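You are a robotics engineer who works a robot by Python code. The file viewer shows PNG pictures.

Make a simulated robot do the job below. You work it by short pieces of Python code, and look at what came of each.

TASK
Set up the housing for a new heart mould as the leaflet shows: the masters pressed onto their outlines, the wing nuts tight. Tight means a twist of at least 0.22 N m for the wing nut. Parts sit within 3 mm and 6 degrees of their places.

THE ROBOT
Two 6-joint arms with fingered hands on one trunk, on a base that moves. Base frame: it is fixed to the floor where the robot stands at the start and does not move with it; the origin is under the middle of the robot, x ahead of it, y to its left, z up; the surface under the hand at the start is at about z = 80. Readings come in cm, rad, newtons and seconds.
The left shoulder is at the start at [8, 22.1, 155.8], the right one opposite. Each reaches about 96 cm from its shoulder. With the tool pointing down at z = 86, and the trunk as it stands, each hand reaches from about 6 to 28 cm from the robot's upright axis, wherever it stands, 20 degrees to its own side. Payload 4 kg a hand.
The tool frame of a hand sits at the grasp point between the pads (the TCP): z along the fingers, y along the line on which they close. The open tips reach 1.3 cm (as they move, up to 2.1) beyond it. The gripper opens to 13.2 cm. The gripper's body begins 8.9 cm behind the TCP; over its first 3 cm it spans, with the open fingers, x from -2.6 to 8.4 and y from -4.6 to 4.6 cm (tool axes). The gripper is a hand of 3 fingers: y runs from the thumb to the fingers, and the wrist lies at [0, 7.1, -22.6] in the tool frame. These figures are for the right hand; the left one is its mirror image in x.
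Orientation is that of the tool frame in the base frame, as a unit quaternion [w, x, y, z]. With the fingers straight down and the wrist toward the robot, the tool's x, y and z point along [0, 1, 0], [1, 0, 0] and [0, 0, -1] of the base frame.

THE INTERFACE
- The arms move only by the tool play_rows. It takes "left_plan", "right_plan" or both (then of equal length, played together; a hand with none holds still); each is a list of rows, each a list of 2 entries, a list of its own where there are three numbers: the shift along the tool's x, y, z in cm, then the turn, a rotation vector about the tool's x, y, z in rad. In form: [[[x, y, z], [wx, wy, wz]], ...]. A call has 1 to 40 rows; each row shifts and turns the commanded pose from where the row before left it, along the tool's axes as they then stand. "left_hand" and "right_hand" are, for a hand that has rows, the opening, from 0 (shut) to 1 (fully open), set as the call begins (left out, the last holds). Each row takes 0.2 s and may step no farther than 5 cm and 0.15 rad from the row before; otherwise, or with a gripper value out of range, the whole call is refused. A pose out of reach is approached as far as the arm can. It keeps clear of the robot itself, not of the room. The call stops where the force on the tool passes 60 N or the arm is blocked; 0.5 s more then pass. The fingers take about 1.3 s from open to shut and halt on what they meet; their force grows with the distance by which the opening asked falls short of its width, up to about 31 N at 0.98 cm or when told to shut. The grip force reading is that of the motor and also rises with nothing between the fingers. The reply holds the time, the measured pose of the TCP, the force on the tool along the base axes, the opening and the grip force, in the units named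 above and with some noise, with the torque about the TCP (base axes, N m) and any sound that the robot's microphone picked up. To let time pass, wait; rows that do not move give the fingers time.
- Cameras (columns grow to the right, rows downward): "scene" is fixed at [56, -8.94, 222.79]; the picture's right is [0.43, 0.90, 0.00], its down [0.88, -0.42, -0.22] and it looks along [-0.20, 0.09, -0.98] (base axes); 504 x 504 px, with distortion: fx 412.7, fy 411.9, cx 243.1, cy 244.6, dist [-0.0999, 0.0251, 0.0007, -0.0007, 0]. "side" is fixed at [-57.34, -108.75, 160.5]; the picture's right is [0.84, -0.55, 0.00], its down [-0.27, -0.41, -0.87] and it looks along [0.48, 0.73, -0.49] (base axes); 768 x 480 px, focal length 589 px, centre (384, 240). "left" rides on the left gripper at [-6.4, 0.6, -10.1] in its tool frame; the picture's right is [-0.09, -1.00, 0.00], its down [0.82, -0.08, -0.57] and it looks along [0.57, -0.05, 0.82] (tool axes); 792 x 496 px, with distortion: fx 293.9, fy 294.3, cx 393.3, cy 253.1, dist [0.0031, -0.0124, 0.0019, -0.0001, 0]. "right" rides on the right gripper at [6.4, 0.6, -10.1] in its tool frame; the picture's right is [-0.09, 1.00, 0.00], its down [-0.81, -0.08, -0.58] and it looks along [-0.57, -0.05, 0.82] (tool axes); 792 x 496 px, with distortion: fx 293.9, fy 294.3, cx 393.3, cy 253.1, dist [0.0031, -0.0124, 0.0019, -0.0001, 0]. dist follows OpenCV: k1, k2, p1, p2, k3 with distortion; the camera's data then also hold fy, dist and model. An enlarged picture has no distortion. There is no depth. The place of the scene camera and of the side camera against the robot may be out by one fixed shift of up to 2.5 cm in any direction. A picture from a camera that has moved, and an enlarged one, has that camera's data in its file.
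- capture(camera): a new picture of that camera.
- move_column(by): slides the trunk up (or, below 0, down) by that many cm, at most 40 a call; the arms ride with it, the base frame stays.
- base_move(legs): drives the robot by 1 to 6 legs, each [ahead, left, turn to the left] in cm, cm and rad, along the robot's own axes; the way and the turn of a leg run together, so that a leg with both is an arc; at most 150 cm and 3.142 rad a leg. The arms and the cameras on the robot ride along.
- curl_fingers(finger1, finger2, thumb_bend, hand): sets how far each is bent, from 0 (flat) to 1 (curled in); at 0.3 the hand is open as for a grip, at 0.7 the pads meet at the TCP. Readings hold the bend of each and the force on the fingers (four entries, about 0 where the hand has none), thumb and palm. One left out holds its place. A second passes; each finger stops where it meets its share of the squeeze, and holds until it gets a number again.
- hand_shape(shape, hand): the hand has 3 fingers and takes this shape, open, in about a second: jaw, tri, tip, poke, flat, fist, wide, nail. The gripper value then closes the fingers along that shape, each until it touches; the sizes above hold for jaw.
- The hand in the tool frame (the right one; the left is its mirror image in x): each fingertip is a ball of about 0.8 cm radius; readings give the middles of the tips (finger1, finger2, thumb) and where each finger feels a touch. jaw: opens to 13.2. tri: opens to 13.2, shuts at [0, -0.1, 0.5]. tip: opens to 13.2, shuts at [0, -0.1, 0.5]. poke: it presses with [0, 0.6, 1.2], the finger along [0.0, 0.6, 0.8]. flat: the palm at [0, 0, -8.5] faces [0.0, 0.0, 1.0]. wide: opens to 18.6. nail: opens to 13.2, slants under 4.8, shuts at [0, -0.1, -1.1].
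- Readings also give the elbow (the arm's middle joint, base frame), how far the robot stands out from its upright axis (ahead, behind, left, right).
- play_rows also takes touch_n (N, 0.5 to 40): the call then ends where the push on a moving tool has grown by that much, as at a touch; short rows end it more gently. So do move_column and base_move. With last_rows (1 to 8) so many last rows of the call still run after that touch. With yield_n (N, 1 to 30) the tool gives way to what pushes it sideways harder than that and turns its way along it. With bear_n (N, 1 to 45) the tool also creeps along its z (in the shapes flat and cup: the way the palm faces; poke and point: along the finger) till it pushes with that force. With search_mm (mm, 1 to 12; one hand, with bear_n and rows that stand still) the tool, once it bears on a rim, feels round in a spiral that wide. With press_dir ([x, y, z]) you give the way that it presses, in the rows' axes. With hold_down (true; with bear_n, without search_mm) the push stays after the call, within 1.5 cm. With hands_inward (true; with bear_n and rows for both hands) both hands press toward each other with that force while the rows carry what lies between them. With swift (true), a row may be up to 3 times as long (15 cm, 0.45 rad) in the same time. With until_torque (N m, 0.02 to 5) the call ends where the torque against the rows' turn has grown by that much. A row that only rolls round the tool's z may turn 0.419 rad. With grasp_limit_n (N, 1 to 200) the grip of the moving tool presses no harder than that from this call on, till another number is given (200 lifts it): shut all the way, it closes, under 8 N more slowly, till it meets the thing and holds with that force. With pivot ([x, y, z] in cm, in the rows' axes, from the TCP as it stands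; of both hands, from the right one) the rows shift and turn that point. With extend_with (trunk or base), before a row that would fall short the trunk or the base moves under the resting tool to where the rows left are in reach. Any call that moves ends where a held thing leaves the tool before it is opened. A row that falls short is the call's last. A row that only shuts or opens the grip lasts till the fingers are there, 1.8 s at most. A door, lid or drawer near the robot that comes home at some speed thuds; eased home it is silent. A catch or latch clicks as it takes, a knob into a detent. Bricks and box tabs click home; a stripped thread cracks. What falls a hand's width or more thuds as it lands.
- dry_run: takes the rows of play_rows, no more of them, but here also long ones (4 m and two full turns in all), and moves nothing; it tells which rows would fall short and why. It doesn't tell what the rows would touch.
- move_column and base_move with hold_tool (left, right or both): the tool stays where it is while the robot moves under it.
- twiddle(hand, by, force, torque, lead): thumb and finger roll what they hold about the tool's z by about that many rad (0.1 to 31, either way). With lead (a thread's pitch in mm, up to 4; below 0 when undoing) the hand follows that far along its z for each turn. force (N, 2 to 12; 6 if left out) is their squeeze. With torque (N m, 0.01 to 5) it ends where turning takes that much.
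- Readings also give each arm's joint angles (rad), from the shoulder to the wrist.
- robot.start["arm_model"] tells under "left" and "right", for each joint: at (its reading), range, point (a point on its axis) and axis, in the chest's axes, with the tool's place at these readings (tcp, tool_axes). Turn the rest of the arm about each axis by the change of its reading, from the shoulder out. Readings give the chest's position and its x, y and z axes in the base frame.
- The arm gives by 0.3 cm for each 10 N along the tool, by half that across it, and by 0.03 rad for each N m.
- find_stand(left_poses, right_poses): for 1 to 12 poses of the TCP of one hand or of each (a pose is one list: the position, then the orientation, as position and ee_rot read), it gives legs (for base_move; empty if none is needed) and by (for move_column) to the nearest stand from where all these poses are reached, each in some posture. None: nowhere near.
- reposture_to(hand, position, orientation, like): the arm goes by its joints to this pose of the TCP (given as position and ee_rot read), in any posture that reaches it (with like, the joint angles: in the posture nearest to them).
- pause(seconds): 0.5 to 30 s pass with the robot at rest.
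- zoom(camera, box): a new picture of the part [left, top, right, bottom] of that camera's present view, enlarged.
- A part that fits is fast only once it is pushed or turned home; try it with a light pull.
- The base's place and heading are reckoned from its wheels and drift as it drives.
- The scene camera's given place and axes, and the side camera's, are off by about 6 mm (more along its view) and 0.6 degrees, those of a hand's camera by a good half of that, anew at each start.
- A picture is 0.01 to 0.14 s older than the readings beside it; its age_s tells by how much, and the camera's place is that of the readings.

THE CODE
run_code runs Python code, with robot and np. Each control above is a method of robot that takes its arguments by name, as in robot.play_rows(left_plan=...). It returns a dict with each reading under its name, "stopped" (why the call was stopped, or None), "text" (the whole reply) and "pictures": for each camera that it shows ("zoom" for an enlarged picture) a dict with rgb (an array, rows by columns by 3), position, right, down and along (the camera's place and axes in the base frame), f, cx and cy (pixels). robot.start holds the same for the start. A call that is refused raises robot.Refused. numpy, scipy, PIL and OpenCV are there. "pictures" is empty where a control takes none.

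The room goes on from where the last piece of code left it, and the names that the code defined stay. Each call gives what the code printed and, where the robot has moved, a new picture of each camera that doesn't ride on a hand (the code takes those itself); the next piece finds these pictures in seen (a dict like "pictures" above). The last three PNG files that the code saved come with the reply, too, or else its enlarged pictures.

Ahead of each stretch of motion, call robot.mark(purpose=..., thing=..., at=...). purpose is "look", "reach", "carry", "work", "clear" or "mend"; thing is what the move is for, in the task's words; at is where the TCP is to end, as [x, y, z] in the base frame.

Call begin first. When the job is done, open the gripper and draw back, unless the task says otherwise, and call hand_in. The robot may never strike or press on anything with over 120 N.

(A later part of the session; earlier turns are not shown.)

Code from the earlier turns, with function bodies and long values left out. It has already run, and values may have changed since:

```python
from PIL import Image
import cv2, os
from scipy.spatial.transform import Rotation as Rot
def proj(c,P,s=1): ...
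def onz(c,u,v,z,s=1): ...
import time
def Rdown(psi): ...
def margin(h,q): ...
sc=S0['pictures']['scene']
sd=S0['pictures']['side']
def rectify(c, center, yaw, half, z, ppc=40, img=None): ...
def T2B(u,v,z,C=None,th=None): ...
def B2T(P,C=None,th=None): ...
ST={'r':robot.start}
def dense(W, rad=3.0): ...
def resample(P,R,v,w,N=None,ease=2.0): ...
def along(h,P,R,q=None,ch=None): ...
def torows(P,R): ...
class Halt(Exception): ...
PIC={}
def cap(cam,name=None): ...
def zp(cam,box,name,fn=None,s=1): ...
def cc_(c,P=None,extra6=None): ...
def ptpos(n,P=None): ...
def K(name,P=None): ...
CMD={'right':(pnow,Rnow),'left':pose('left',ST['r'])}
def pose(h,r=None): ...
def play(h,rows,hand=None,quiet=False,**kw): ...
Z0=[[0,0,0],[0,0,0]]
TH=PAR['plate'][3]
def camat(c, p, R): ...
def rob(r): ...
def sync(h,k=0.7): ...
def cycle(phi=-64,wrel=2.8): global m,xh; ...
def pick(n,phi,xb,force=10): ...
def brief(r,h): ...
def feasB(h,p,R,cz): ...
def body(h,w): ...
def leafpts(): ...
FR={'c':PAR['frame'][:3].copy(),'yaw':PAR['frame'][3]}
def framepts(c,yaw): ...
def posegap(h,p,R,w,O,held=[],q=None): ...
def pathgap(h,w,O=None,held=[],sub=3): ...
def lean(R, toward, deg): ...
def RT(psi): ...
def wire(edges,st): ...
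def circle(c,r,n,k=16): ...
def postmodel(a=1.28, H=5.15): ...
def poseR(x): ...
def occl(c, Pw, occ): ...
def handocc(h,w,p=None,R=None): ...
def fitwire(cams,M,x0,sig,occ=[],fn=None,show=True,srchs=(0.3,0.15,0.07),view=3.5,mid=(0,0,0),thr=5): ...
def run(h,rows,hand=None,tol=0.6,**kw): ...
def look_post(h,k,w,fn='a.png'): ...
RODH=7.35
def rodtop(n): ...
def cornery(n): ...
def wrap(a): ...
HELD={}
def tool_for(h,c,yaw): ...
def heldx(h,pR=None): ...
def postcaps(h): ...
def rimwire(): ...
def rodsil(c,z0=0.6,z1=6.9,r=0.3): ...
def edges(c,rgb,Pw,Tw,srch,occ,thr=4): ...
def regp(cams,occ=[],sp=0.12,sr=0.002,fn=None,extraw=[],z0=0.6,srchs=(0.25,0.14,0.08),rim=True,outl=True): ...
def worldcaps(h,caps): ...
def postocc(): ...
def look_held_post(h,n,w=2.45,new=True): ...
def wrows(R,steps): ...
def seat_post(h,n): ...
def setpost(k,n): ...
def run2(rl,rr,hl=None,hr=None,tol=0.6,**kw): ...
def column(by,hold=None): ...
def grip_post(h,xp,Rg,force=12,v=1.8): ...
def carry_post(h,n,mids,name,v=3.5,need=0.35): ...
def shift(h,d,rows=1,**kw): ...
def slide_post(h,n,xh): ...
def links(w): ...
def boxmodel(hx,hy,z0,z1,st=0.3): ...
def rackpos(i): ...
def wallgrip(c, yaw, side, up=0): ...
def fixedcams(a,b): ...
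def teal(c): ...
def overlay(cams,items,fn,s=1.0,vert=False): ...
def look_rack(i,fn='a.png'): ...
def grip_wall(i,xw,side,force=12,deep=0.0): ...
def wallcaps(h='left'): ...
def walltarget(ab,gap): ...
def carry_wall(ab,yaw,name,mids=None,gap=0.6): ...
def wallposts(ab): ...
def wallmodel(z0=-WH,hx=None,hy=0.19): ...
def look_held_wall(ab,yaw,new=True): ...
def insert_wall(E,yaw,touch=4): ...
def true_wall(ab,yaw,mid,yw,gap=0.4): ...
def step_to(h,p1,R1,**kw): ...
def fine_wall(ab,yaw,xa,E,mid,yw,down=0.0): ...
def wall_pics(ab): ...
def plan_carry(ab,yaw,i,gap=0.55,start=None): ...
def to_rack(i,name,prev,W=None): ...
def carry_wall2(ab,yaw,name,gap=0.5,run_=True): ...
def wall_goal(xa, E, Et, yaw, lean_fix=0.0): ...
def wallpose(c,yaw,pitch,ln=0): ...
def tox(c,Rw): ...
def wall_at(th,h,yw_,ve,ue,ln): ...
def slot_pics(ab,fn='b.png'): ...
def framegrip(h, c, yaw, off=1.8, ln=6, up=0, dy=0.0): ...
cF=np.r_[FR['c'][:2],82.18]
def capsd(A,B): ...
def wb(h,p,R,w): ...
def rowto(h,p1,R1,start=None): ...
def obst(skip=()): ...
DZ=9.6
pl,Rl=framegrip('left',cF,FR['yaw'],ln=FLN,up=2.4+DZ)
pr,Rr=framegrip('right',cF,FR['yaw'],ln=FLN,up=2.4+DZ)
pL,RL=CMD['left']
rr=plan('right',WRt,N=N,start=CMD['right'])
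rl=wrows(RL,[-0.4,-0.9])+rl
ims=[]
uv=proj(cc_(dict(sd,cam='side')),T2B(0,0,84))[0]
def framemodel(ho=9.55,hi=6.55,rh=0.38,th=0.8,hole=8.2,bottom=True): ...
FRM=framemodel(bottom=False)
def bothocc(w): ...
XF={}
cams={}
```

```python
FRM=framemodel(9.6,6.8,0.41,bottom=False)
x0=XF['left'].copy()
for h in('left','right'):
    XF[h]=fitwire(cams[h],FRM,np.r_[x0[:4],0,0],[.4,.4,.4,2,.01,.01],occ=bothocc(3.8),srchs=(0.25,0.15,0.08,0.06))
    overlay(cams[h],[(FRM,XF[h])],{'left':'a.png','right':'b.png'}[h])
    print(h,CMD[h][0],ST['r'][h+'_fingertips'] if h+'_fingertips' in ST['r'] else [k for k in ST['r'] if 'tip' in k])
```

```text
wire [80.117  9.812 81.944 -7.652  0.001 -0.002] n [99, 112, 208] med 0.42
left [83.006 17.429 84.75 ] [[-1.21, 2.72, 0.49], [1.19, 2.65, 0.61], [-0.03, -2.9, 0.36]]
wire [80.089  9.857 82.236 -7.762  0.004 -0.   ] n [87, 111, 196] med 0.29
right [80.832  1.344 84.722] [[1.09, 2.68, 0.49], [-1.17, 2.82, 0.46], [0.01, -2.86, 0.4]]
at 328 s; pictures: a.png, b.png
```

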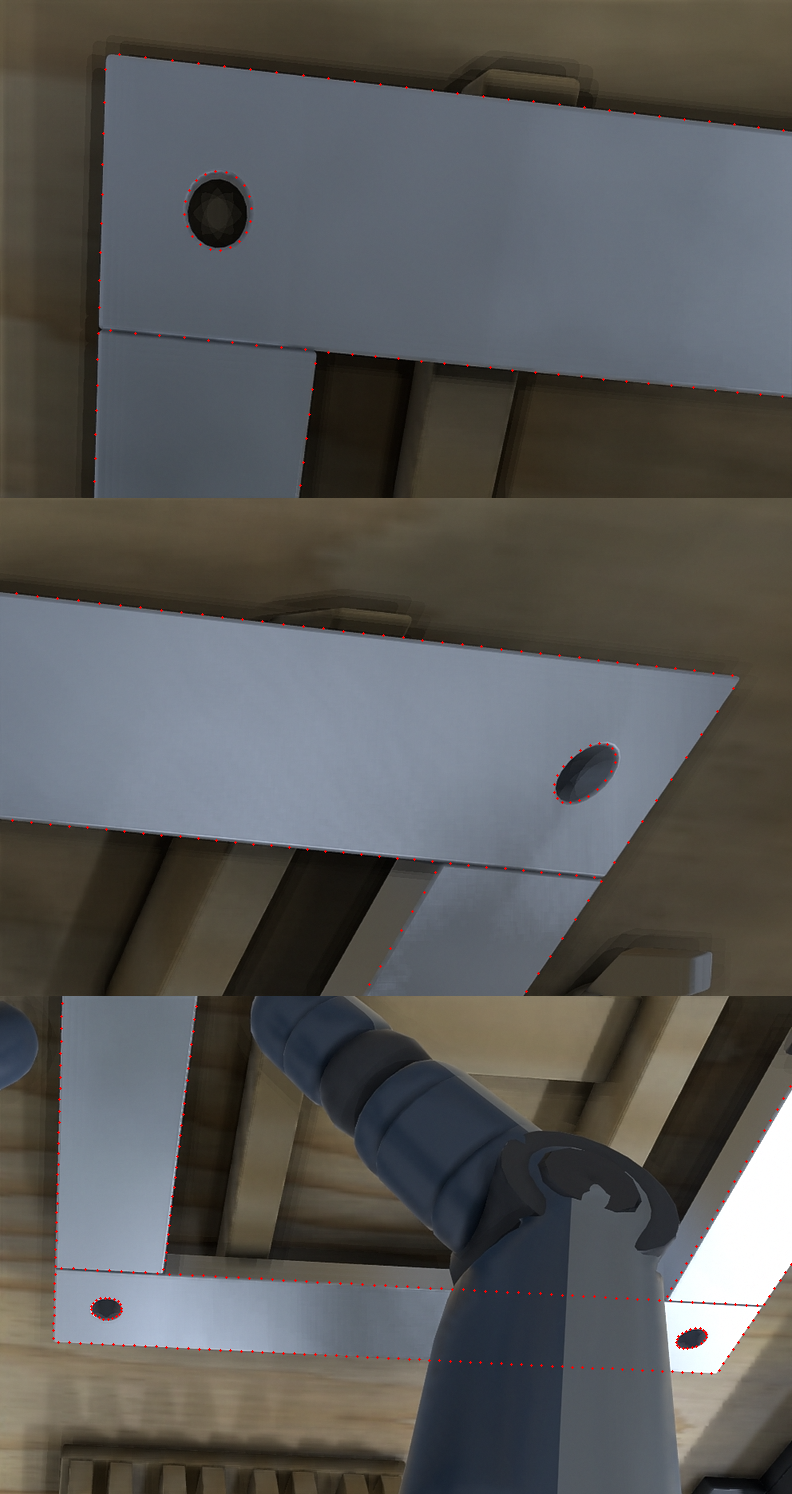

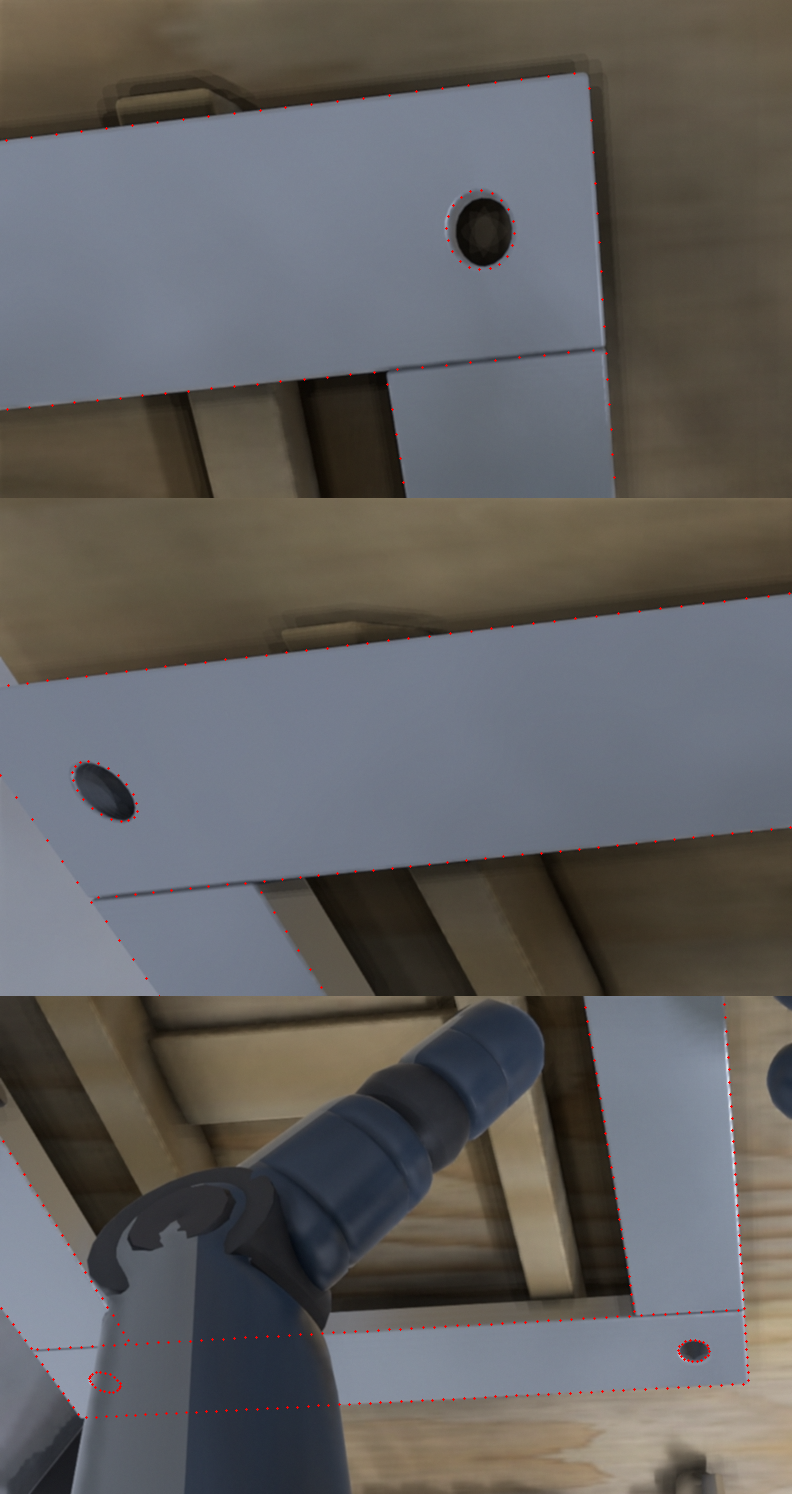

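```python
ims=[]
for h,s in(('left',1),('right',-1)):
    x=XF[h]; c=camat(zp(h,[250,60,540,242],'t0'),*CMD[h]); ctr=x[:3]+poseR(x)@[3.0,s*6.2,0]
    im=rectify(c,ctr,x[3],(4,2.5),x[2]-0.8,ppc=120).copy()
    for k in np.arange(2.5,10.1,0.5):
        j=int((4-(s*k-s*6.2))*120); cv2.line(im,(j,0),(j,18 if k%1 else 34),(255,0,0),1); cv2.putText(im,str(k),(j-12,50),0,0.4,(255,255,0))
    ims.append(im)
Image.fromarray(np.vstack(ims)).save('a.png')
```

```text
at 328 s; pictures: a.png
```

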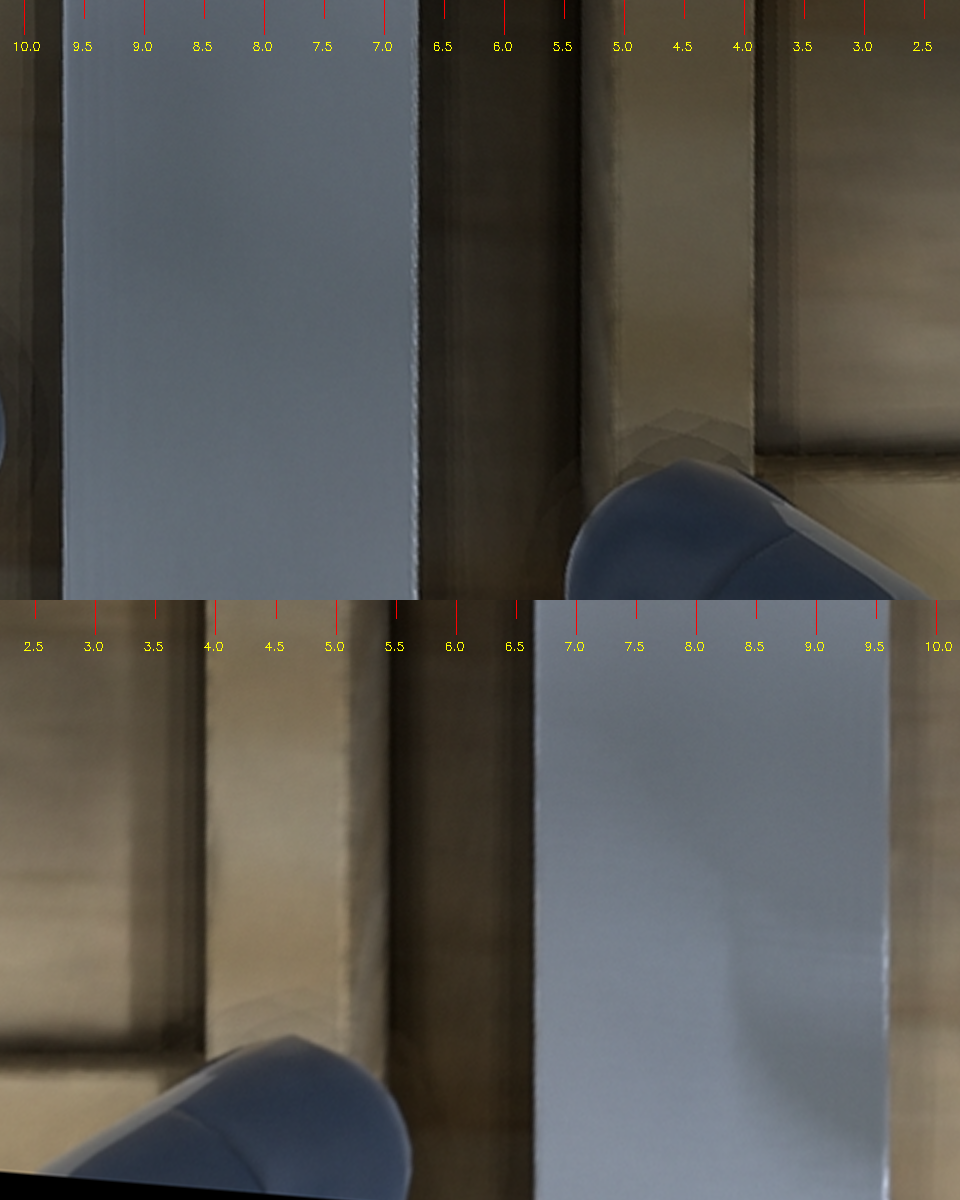

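```python
def framegrip(h,c,yaw,off=1.8,ln=6,up=0,dy=0.0):
    s=1 if h=='left' else -1; Rf=poseR([0,0,0,yaw,0,0]); R=lean(Rdown(yaw+90*s),180+yaw-TH,ln)
    return np.array(c)+Rf@[off,s*8.2,-0.37+up]+R[:,1]*(0.07+dy)-R[:,2]*0.45,R
rows={}
for h in('left','right'):
    c=np.r_[XF[h][:2],82.2]; pg,Rg=framegrip(h,c,XF[h][3],dy=0.06); p,R=CMD[h]; d=pg-p; print(h,d)
    lat=d*[1,1,0]; H=-d[2]; st=[(0.5,0.25),(0.5,0.45),(0,0.45),(0,0.45),(0,0.35),(0,0.25)]; st.append((0,H-sum(s for _,s in st)))
    rows[h]=[[(R.T@(lat*a-[0,0,s])).tolist(),[0,0,0]] for a,s in st]
r=run2(rows['left'],rows['right'],hl=3.1/13.2,hr=3.1/13.2,touch_n=5)
for h in('left','right'): print(r[h+'_fingertips'],r[h+'_finger forces'])
Image.fromarray(np.vstack([zp(h,[290,150,510,288],'t0')['rgb'] for h in('left','right')])).save('a.png')
```

```text
left [-0.043  0.405 -2.473]
right [-0.131  0.023 -2.445]
t=329.7 left p=[83.12 17.82 82.2 ] psi=82.2 zax=[ 0.101 -0.015] F=[-0.2, 0.2, 0.5] T=[-0.04, 0.01, 0.02] w=3.16 g=0.1 cz=148.45
t=329.7 right p=[80.76  1.43 82.09] psi=-97.9 zax=[ 0.105 -0.017] F=[0.8, -0.4, 1.5] T=[0.03, 0.02, 0.01] w=2.94 g=0.1 cz=148.45
[[-1.2, 2.28, 0.48], [1.21, 2.44, 0.55], [0.04, -2.42, 0.42]] [0.0, 0.1, 0.0, 0.1, 1.1, 0.1]
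[[1.16, 2.34, 0.59], [-1.23, 2.29, 0.58], [0.0, -2.43, 0.37]] [0.1, 0.1, 0.0, 0.0, 1.0, 0.1]
at 330 s; pictures: scene, side, a.png
```

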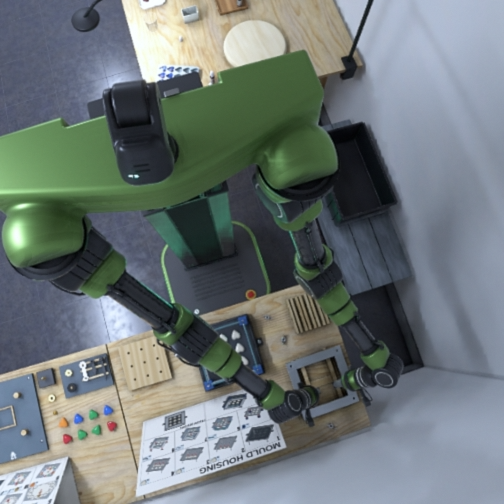

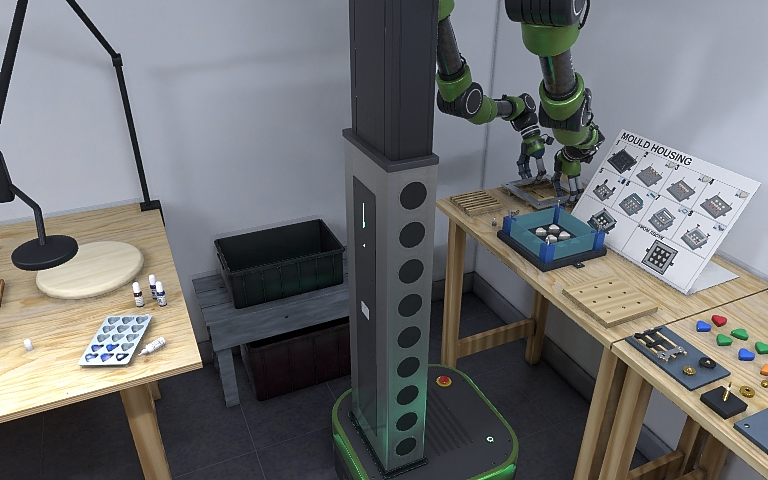

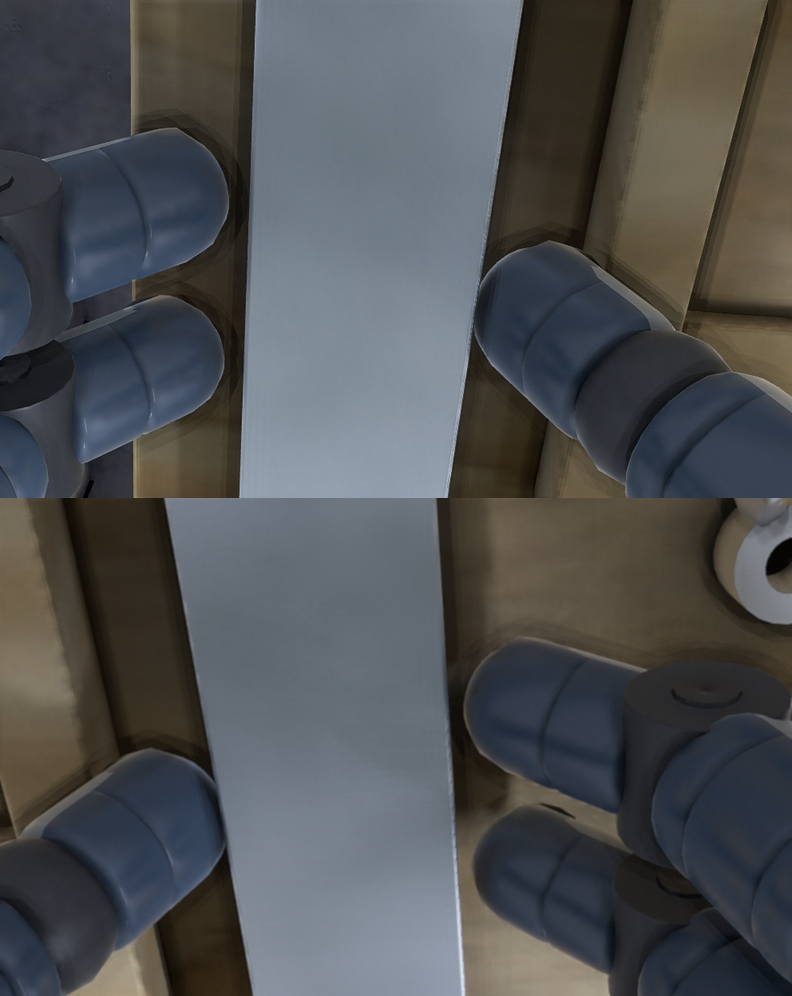

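```python
r=run2([Z0],[Z0],hl=0,hr=0,grasp_limit_n=22)
for h in('left','right'): print(r[h+'_fingertips'],r[h+'_finger forces'],r.get(h+'_touch'))
if min(min(np.array(r[h+'_finger forces'])[[0,1,4]]) for h in('left','right'))<2: raise Halt('grip')
robot.mark(purpose='carry',thing='top frame',at=framegrip('left',T2B(0,0,87.41),TH)[0].round(1).tolist())
st=[-0.15,-0.35,-0.45,-0.25]
r=run2(wrows(CMD['left'][1],st),wrows(CMD['right'][1],st))
def look_frame(x0,fn=True,w=2.7):
    out={}
    for h in('left','right'):
        bx=[[330,0,560,144],[562,20,792,164],[330,230,640,424]] if h=='left' else [[230,0,460,144],[0,20,230,164],[130,220,440,414]]
        cams[h]=[camat(zp(h,b,f'{h}{k}'),*CMD[h]) for k,b in enumerate(bx)]
        out[h]=fitwire(cams[h],FRM,x0[h],[.4,.4,.4,2,.02,.02],occ=bothocc(w),srchs=(0.35,0.25,0.15,0.08,0.06))
        if fn: overlay(cams[h],[(FRM,out[h])],{'left':'a.png','right':'b.png'}[h])
    return out
XF2=look_frame({h:XF[h]+[0,0,1.2,0,0,0] for h in XF})
for h in XF2: print(h,(XF2[h]-XF[h]).round(3),ST['r'][h+'_finger forces'])
```

```text
t=330.9 left p=[83.01 17.78 82.18] psi=82.2 zax=[ 0.101 -0.015] F=[0.3, -3.2, -0.6] T=[0.05, -0.02, 0.03] w=2.42 g=21.7 cz=148.45
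t=330.9 right p=[80.85  1.3  82.1 ] psi=-97.9 zax=[ 0.103 -0.019] F=[1.3, 2.2, 0.3] T=[-0.01, 0.01, 0.02] w=2.48 g=22.4 cz=148.45
[[-1.16, 1.84, 0.48], [1.21, 1.94, 0.49], [-0.03, -1.98, 0.29]] [10.7, 9.6, 0.0, 0.0, 22.8, 0.0] [[-1.2, 1.48, 0.52], [1.05, 1.37, 0.45], [-0.03, -1.45, 0.29]]
[[1.21, 1.9, 0.53], [-1.19, 1.85, 0.52], [0.0, -2.04, 0.35]] [8.9, 9.9, 0.0, 0.1, 20.8, 0.1] [[1.13, 1.34, 0.5], [-1.15, 1.25, 0.46], [0.07, -1.55, 0.41]]
t=332.2 left p=[82.93 17.79 83.39] psi=82.3 zax=[ 0.103 -0.013] F=[-0.1, -3.1, -2.0] T=[0.02, -0.08, 0.03] w=2.42 g=21.7 cz=148.45
t=332.2 right p=[80.78  1.34 83.36] psi=-97.8 zax=[ 0.105 -0.019] F=[1.1, 2.8, -1.0] T=[-0.01, -0.03, 0.0] w=2.48 g=21.4 cz=148.45
wire [80.07   9.92  83.25  -7.446 -0.007 -0.037] n [80, 69, 185] med 0.43
wire [79.989  9.848 83.488 -7.604 -0.001 -0.036] n [74, 65, 189] med 0.32
left [-0.047  0.107  1.306  0.206 -0.007 -0.036] [11.0, 9.2, 0.0, 0.1, 23.1, 0.0]
right [-0.1   -0.01   1.252  0.157 -0.005 -0.036] [9.4, 9.7, 0.0, 0.1, 21.8, 0.0]
at 332 s; pictures: scene, side, a.png, b.png
```

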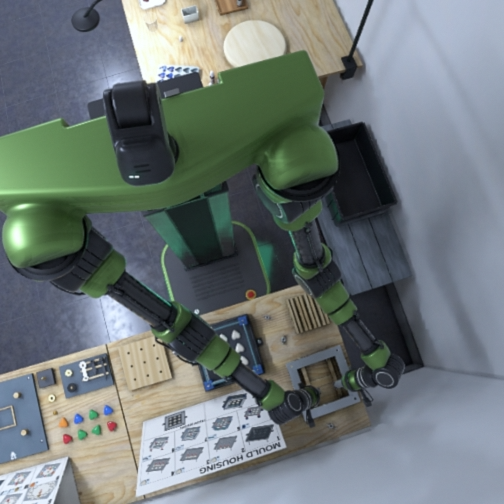

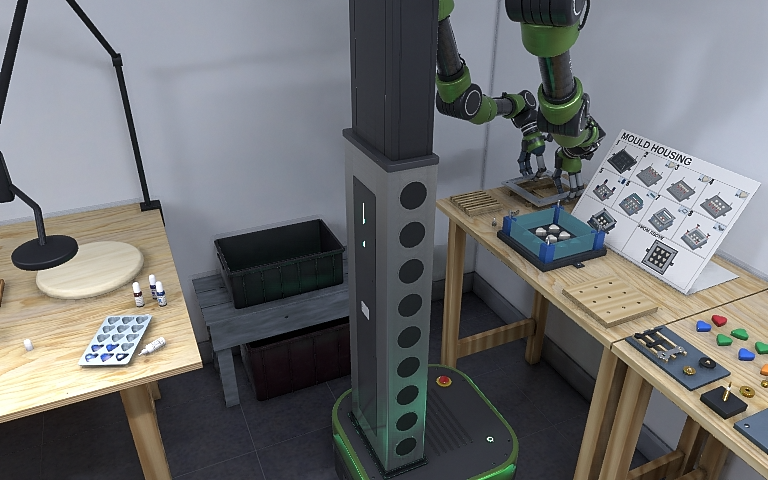

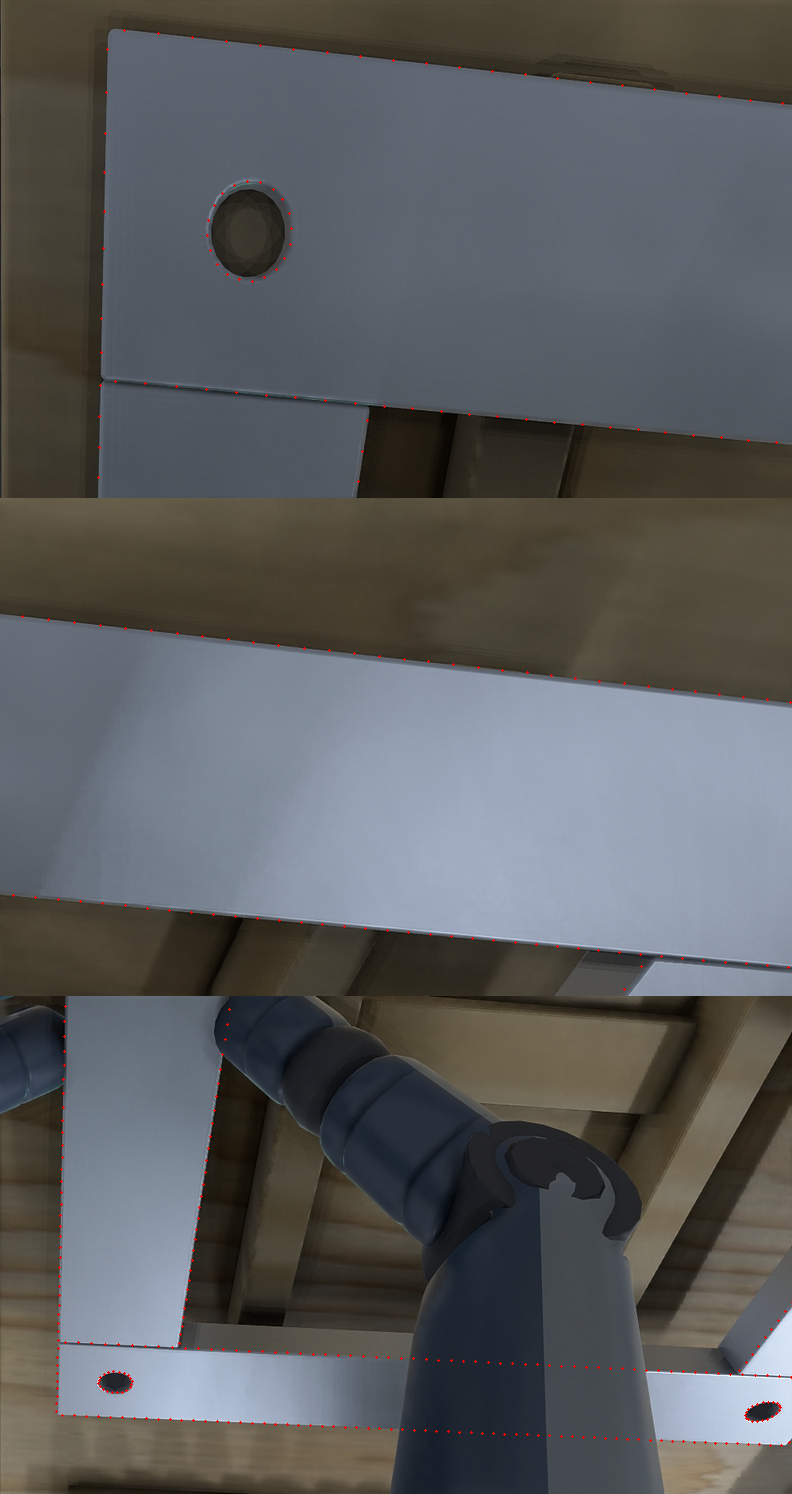

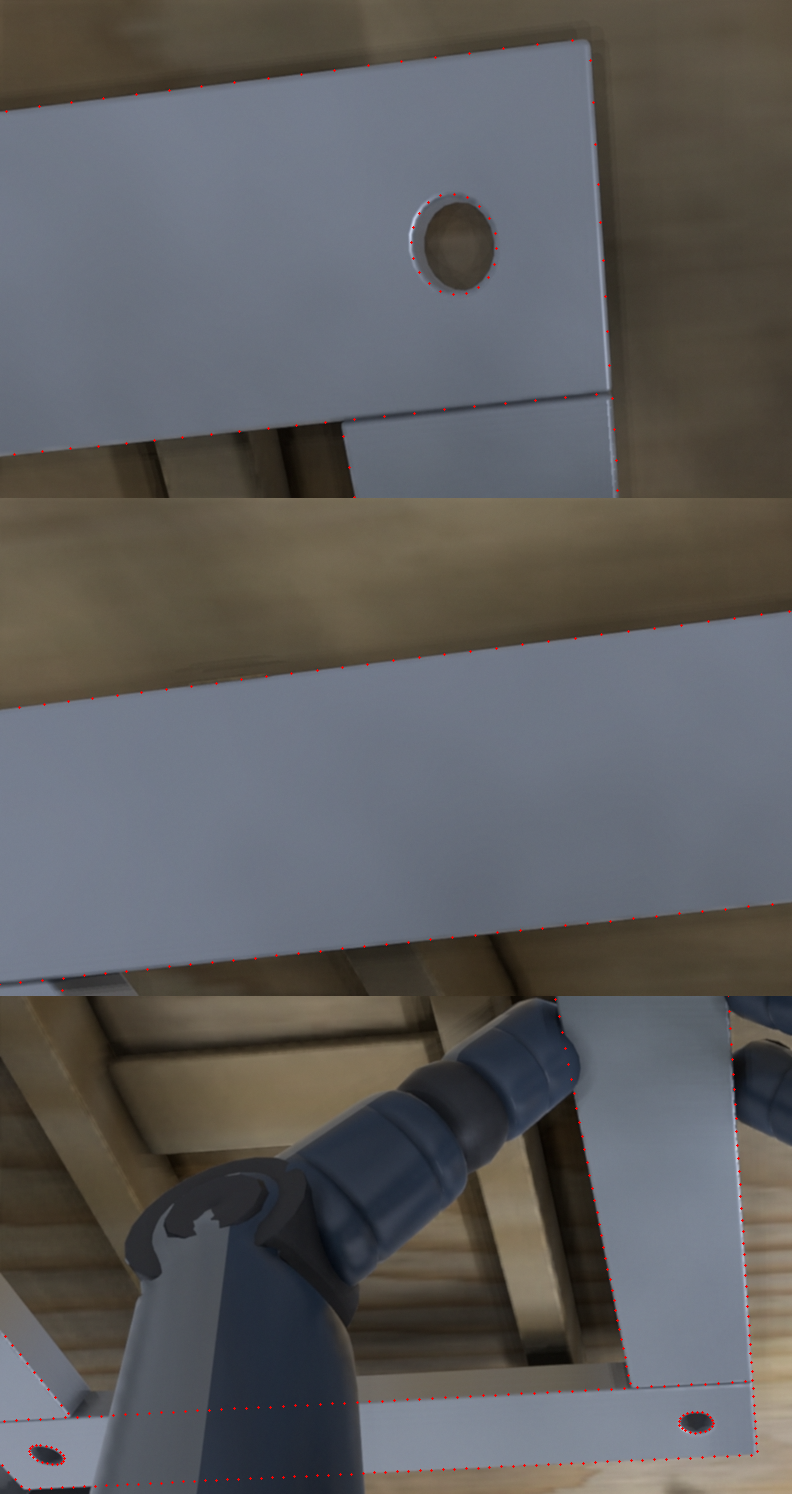

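```python
xf=(XF2['left']+XF2['right'])/2; xf[2]=XF2['right'][2]
def set_held(xf):
    for h in('left','right'):
        p,R=CMD[h]; HELD[h]=(R.T@(xf[:3]-p),R.T@poseR(xf))
set_held(xf)
def frameR(yaw,dip=0.0): return Rot.from_euler('z',yaw,degrees=True).as_matrix()@Rot.from_euler('y',dip,degrees=True).as_matrix()
def fpath(W,v=2.6,w=0.05,N=None,ease=2.0,check=True):
    t,M=HELD['left']; p,R=CMD['left']; P,Rf=dense([(p+R@t,R@M)]+W,3.0); P,Rf=resample(P,Rf,v,w,N,ease); out={}
    for h in('left','right'):
        t,M=HELD[h]; Rh=Rf*Rot.from_matrix(M.T); Ph=P-Rh.apply(t); Q=along(h,Ph,Rh); ST['path_'+h]=(Ph,Rh,Q); out[h]=torows(Ph,Rh)
        if check:
            caps=[(t+M@[a*9.2,b,-0.4],t+M@[a*9.2,-b,-0.4],0.42) for a in(1,-1,0.78,-0.78) for b in(9.2,)]+[(t+M@[b,a*9.2,-0.4],t+M@[-b,a*9.2,-0.4],0.42) for a in(1,-1,0.78,-0.78) for b in(9.2,)]+[(t+M@[a*8.2,9.2,-0.4],t+M@[a*8.2,-9.2,-0.4],0.42) for a in(1,-1)]
            print(h,len(out[h]),'margins',np.array([margin(h,x[:6]) for x in Q]).min(0).round(2),pathgap(h,2.7,O=obst(('frame',)),held=caps if h=='left' else []))
    return out['left'],out['right']
c0=B2T(xf[:3]); Rf1=frameR(TH,0.8)
W=[(T2B(c0[0]-0.5,c0[1]+0.2,86.0),poseR(xf),2),(T2B(11,27,90.3),Rf1,5),(T2B(1.5,17,91.0),Rf1,6),(T2B(0,0,91.0),Rf1,0.8),(T2B(0,0,90.35),Rf1)]
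rl,rr=fpath(W)
print(robot.dry_run(left_plan=rl,right_plan=rr)['text'])
```

```text
left 18 margins [1.48 0.93 0.59 2.15 0.11 1.12] {'rods': (0.41, 18.0), 'post1': (2.8, 18.0), 'post2': (2.8, 18.0), 'post4': (3.03, 18.0), 'post3': (3.03, 18.0), 'walls': (2.82, 18.0), 'nuts': (2.95, 0.0)}
right 18 margins [1.22 0.9  0.57 2.17 0.45 0.84] {'rods': (0.92, 9.0), 'leaf': (1.76, 0.0), 'post2': (2.87, 8.7), 'walls': (2.82, 9.3), 'nuts': (1.52, 0.0)}
every row is in reach
left fingertips at the last pose, as now bent (base frame): [[62.0, -5.0, 89.8], [59.7, -4.7, 89.6], [60.2, -8.7, 89.9]]
right fingertips at the last pose, as now bent (base frame): [[58.9, -25.2, 89.8], [56.6, -24.9, 89.7], [58.4, -21.2, 89.9]]
at 332 s; pictures: scene, side
```

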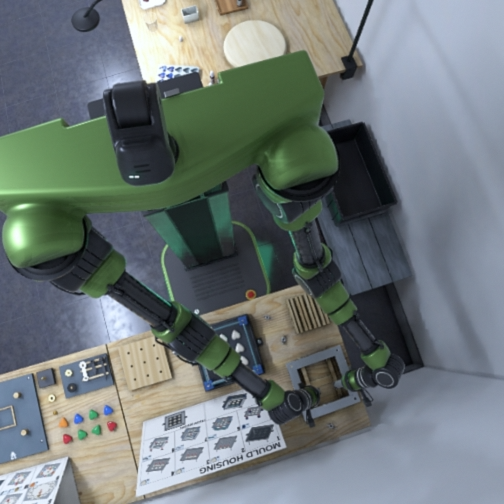

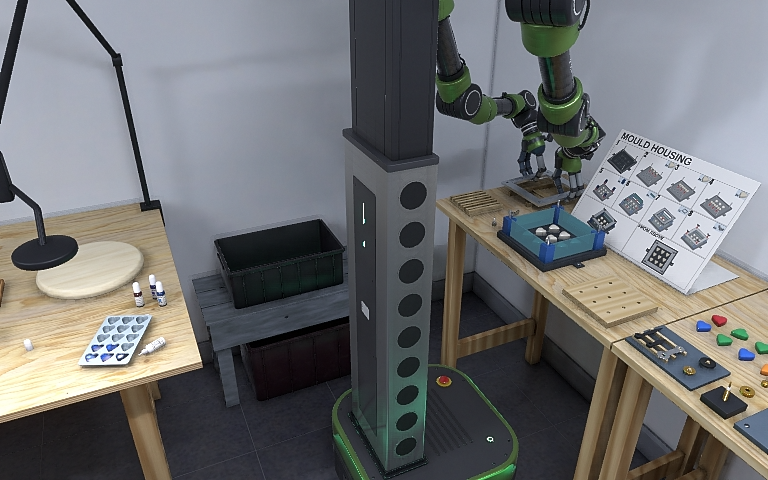

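```python
W=[(T2B(c0[0]-0.5,c0[1]+0.2,86.0),poseR(xf),2),(T2B(11,27,90.7),Rf1,5),(T2B(1.5,17,91.4),Rf1,6),(T2B(0,0,91.3),Rf1,0.8),(T2B(0,0,90.45),Rf1)]
rl,rr=fpath(W,N=22,check=False)
r=run2(rl,rr,hl=0,hr=0,grasp_limit_n=29); time.sleep(0.4)
for h in('left','right'): print(r[h+'_finger forces']); sync(h)
XF3=look_frame({h:heldx(h) for h in('left','right')},fn=False)
def hole_pics(XF,fn='a.png'):
    ims=[]
    for h,s in(('left',1),('right',-1)):
        x=XF[h]; e=proj(camat(dict(cap(h),cam=h),*CMD[h]),x[:3]+poseR(x)@[8.2,s*8.2,0])[0]; y0=max(0,e[1]-41)
        c=camat(zp(h,[e[0]-66,y0,e[0]+66,y0+83],'h'+h),*CMD[h]); cams['h'+h]=c; m=proj(c,x[:3]+poseR(x)@[8.2,s*8.2,0])[0]
        A=np.array([[3,0,350-3*m[0]],[0,3,350-3*m[1]]]); ims.append(cv2.warpAffine(c['rgb'],A,(700,700),flags=cv2.INTER_CUBIC))
    Image.fromarray(np.hstack(ims)).save(fn)
hole_pics(XF3)
Image.fromarray(np.vstack([cap(h)['rgb'] for h in('left','right')])).save('b.png')
uv=proj(cc_(dict(sd,cam='side')),T2B(0,0,87))[0]; zp('side',[uv[0]-64,uv[1]-40,uv[0]+64,uv[1]+40],'t3'); Image.fromarray(PIC['t3']['rgb']).resize((1229,768),Image.BICUBIC).save('c.png')
```

```text
t=337.1 left p=[60.54 -6.8  90.33] psi=81.2 zax=[ 0.053 -0.014] F=[-1.3, -5.2, -2.1] T=[0.0, -0.03, -0.01] w=2.43 g=29.0 cz=148.57
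t=337.1 right p=[ 58.03 -23.13  90.29] psi=-99.1 zax=[ 0.057 -0.013] F=[0.7, 5.1, -2.0] T=[-0.01, -0.04, 0.03] w=2.49 g=28.5 cz=148.57
[13.6, 12.7, 0.1, 0.0, 31.3, 0.0]
[12.6, 12.2, 0.1, 0.1, 29.9, 0.1]
wire [ 57.442 -14.589  90.3    -9.014  -0.036  -0.001] n [79, 62, 131] med 0.65
wire [ 57.495 -14.638  90.38   -9.095  -0.002  -0.014] n [72, 65, 190] med 0.51
at 337 s; pictures: scene, side, a.png, b.png, c.png
```

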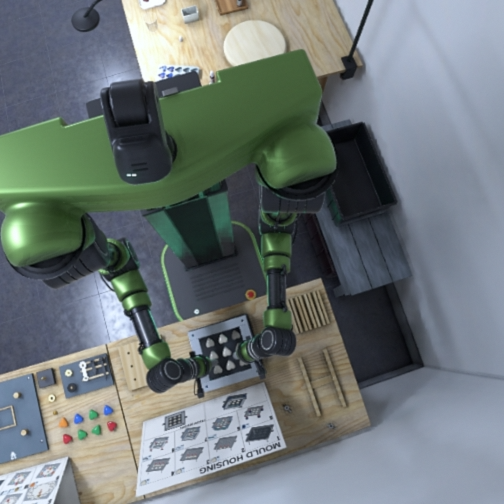

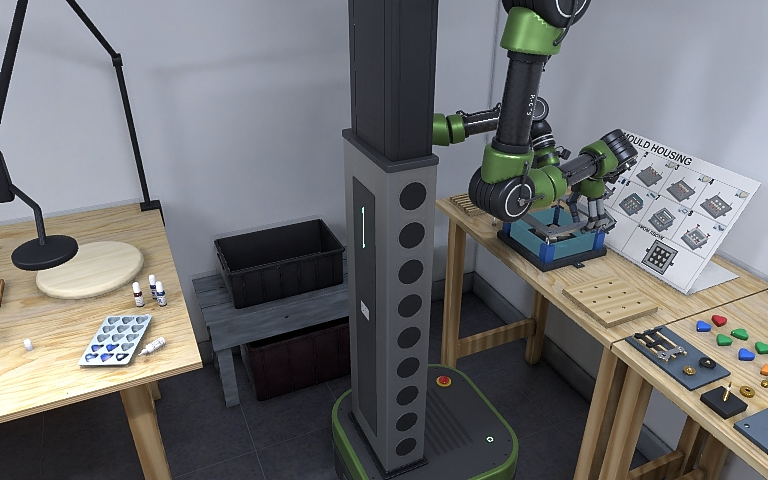

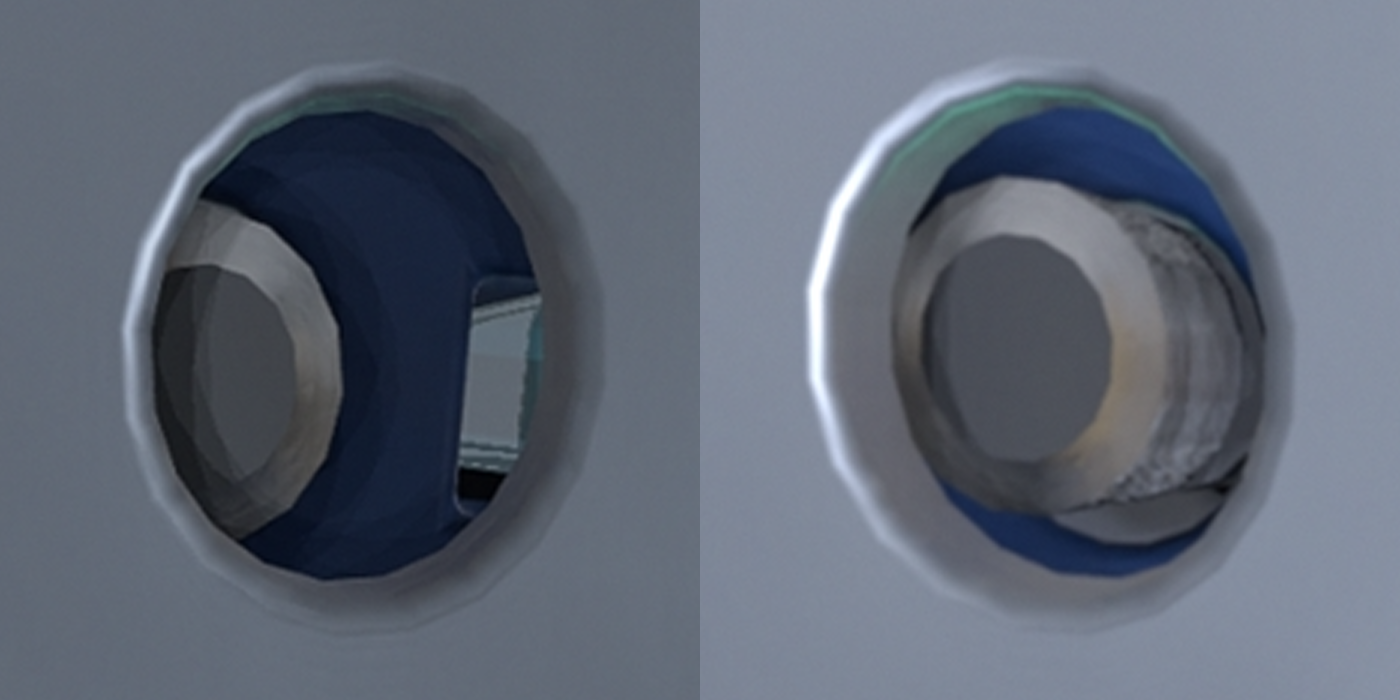

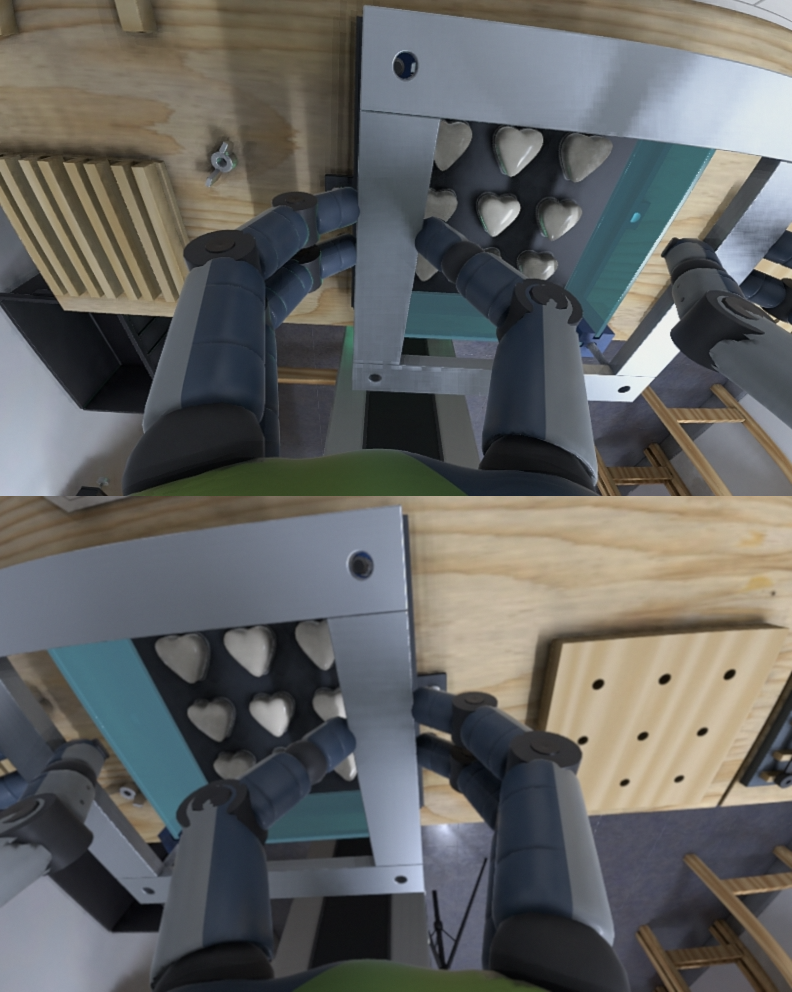

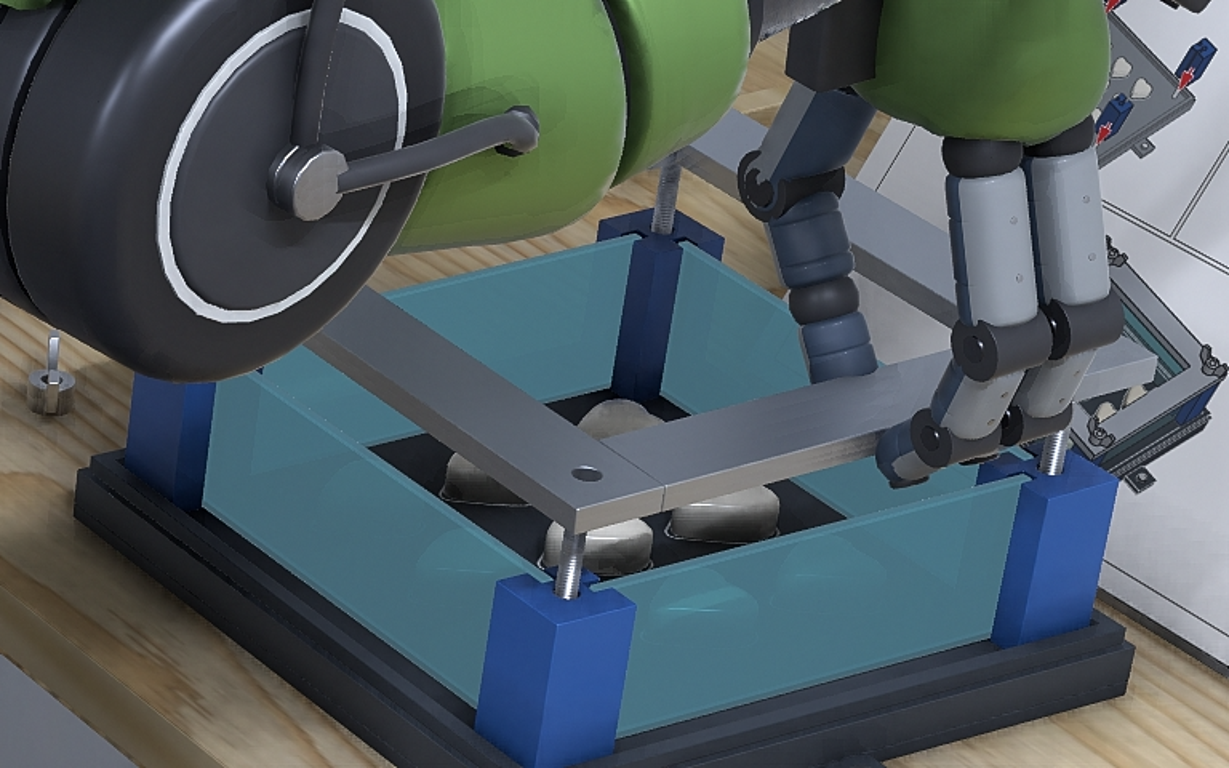

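```python
XF3=look_frame({h:np.r_[XF3['right'][:2],XF3['right'][2]-(0.25 if h=='left' else 0),XF3['right'][3:]] for h in('left','right')},fn=False)
M_={}
def hole_off(XF,px,gap=None):
    out={}
    for h,s in(('left',1),('right',-1)):
        c=cams['h'+h]; m=HM[h]; x=XF[h]; zb=(x[:3]+poseR(x)@[8.2,s*8.2,-0.8])[2]; zr=88.96-(0.25 if h=='left' else 0) if gap is None else zb-gap
        f=lambda q:m+(np.array(q,float)-[350+700*(h=='right'),350])/3
        a=onz(c,*f(px[h][0]),zb); b=onz(c,*f(px[h][1]),zr); out[h]=B2T(b)-B2T(a); print(h,'rod minus hole (u,v,z)',out[h].round(3),'rod at',B2T(b).round(2))
    return out
HM={'left':proj(cams['hleft'],np.array([57.442,-14.589,90.3])+poseR([0,0,0,-9.014,-0.036,-0.001])@[8.2,8.2,0])[0],'right':proj(cams['hright'],np.array([57.495,-14.638,90.38])+poseR([0,0,0,-9.095,-0.002,-0.014])@[8.2,-8.2,0])[0]}
o=hole_off(XF3,{'left':((349,344),(205,374)),'right':((1083,341),(1017,345))})
b=ptpos(('rodbot',-1,-1))+[0,0,7.5]; uv=proj(cc_(dict(sd,cam='side')),b)[0]; zp('side',[uv[0]-24,uv[1]-15,uv[0]+24,uv[1]+15],'t4'); cs=K('t4')
xs=fitwire([K('t3')],framemodel(9.6,6.8,0.41),XF3['right'],[.2,.2,.2,.5,.01,.01],occ=bothocc(2.7),srchs=(0.2,0.12,0.08))
overlay([cs],[(framemodel(9.6,6.8,0.41),xs),(wire(circle((0,0,0),0.3,(0,0,1))+circle((0,0,-2.35),0.3,(0,0,1)),0.3),np.r_[ptpos(('rodbot',-1,-1))+[0,0,RODH],0,0,0])],'c.png',1.5)
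for nm,x in(('L',XF3['left']),('R',XF3['right']),('side',xs)): print(nm,[B2T(x[:3]+poseR(x)@[a*8.2,b*8.2,-0.8]).round(2) for a,b in((1,1),(1,-1),(-1,1),(-1,-1))])
print([B2T(ptpos(('rodbot',a,b))).round(2) for a,b in((1,1),(1,-1),(-1,1),(-1,-1))])
```

```text
wire [ 57.444 -14.601  90.067  -8.996  -0.002  -0.015] n [79, 68, 188] med 0.52
wire [ 57.494 -14.638  90.381  -9.096  -0.002  -0.015] n [72, 65, 190] med 0.46
left rod minus hole (u,v,z) [-0.069  0.258 -0.681] rod at [ 8.19  8.38 88.71]
right rod minus hole (u,v,z) [ 0.018  0.208 -0.739] rod at [ 8.28 -8.08 88.96]
wire [ 57.371 -14.654  90.401  -8.926  -0.     -0.018] n [369] med 0.61
L [array([ 8.26,  8.14, 89.39]), array([ 8.21, -8.26, 89.39]), array([-8.14,  8.19, 89.15]), array([-8.19, -8.21, 89.14])]
R [array([ 8.32,  8.1 , 89.71]), array([ 8.25, -8.3 , 89.7 ]), array([-8.07,  8.17, 89.46]), array([-8.15, -8.22, 89.46])]
side [array([ 8.18,  8.09, 89.77]), array([ 8.15, -8.31, 89.73]), array([-8.21,  8.12, 89.48]), array([-8.24, -8.28, 89.43])]
[array([ 8.19,  8.19, 81.61]), array([ 8.19, -8.19, 81.61]), array([-8.19,  8.19, 81.61]), array([-8.19, -8.19, 81.61])]
at 337 s; pictures: c.png
```

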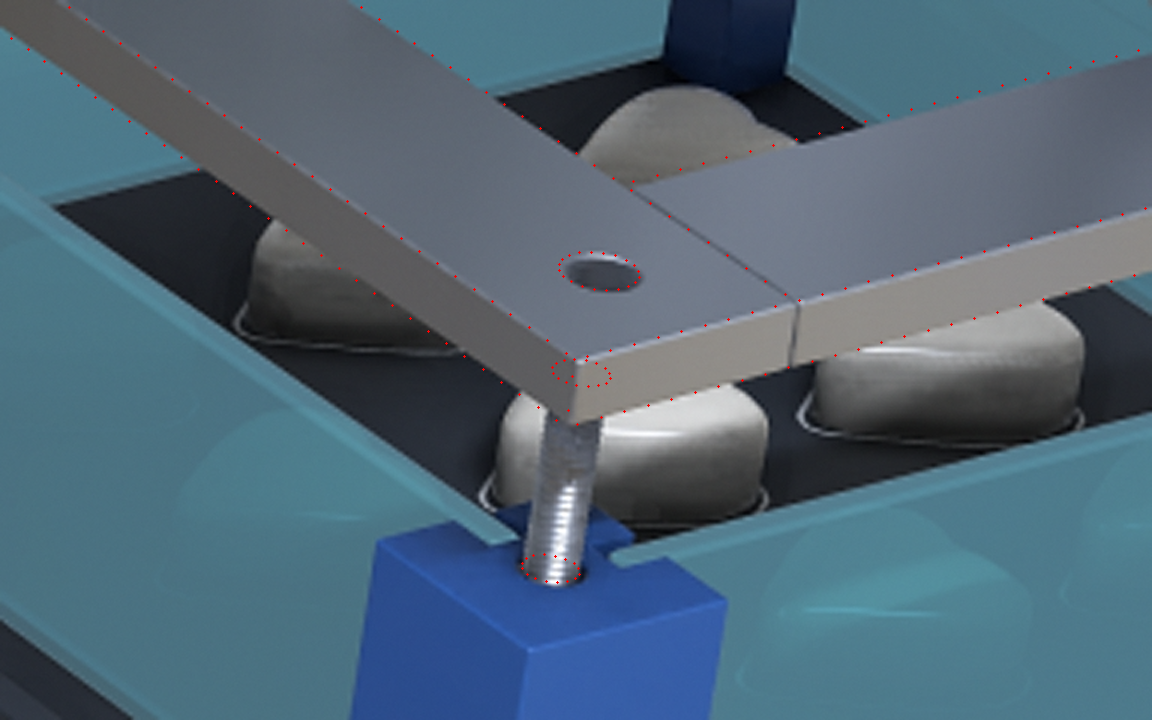

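```python
eu=T2B(1,0,0)-T2B(0,0,0); ev=T2B(0,1,0)-T2B(0,0,0)
def shift2(steps,**kw):
    # steps: list of (left shift, right shift) in table axes
    rows={h:[[(CMD[h][1].T@(eu*s[i][0]+ev*s[i][1]+[0,0,s[i][2]])).tolist(),[0,0,0]] for s in steps] for i,h in enumerate(('left','right'))}
    return run2(rows['left'],rows['right'],**kw)
r=shift2([((-0.06,0.17,-0.25),(0.01,0.24,-0.25))]); time.sleep(0.4)
XF4={h:XF3[h]+np.r_[ev*0.2-[0,0,0.25],0.25,0,0] for h in XF3}
XF4=look_frame(XF4,fn=False); hole_pics(XF4)
HM={h:proj(cams['h'+h],XF4[h][:3]+poseR(XF4[h])@[8.2,s*8.2,0])[0] for h,s in(('left',1),('right',-1))}
```

```text
t=337.8 left p=[60.53 -6.68 90.12] psi=81.3 zax=[ 0.055 -0.012] F=[0.0, -4.3, -1.9] T=[0.04, -0.07, -0.01] w=2.43 g=28.3 cz=148.57
t=337.8 right p=[ 58.11 -22.96  89.93] psi=-99.1 zax=[ 0.057 -0.013] F=[0.8, 4.9, -1.1] T=[0.01, -0.03, -0.01] w=2.49 g=29.2 cz=148.57
wire [ 57.406 -14.423  89.797  -9.026   0.     -0.016] n [79, 68, 190] med 0.5
wire [ 57.542 -14.404  90.155  -9.105   0.001  -0.015] n [71, 65, 188] med 0.43
at 338 s; pictures: scene, side, a.png
```

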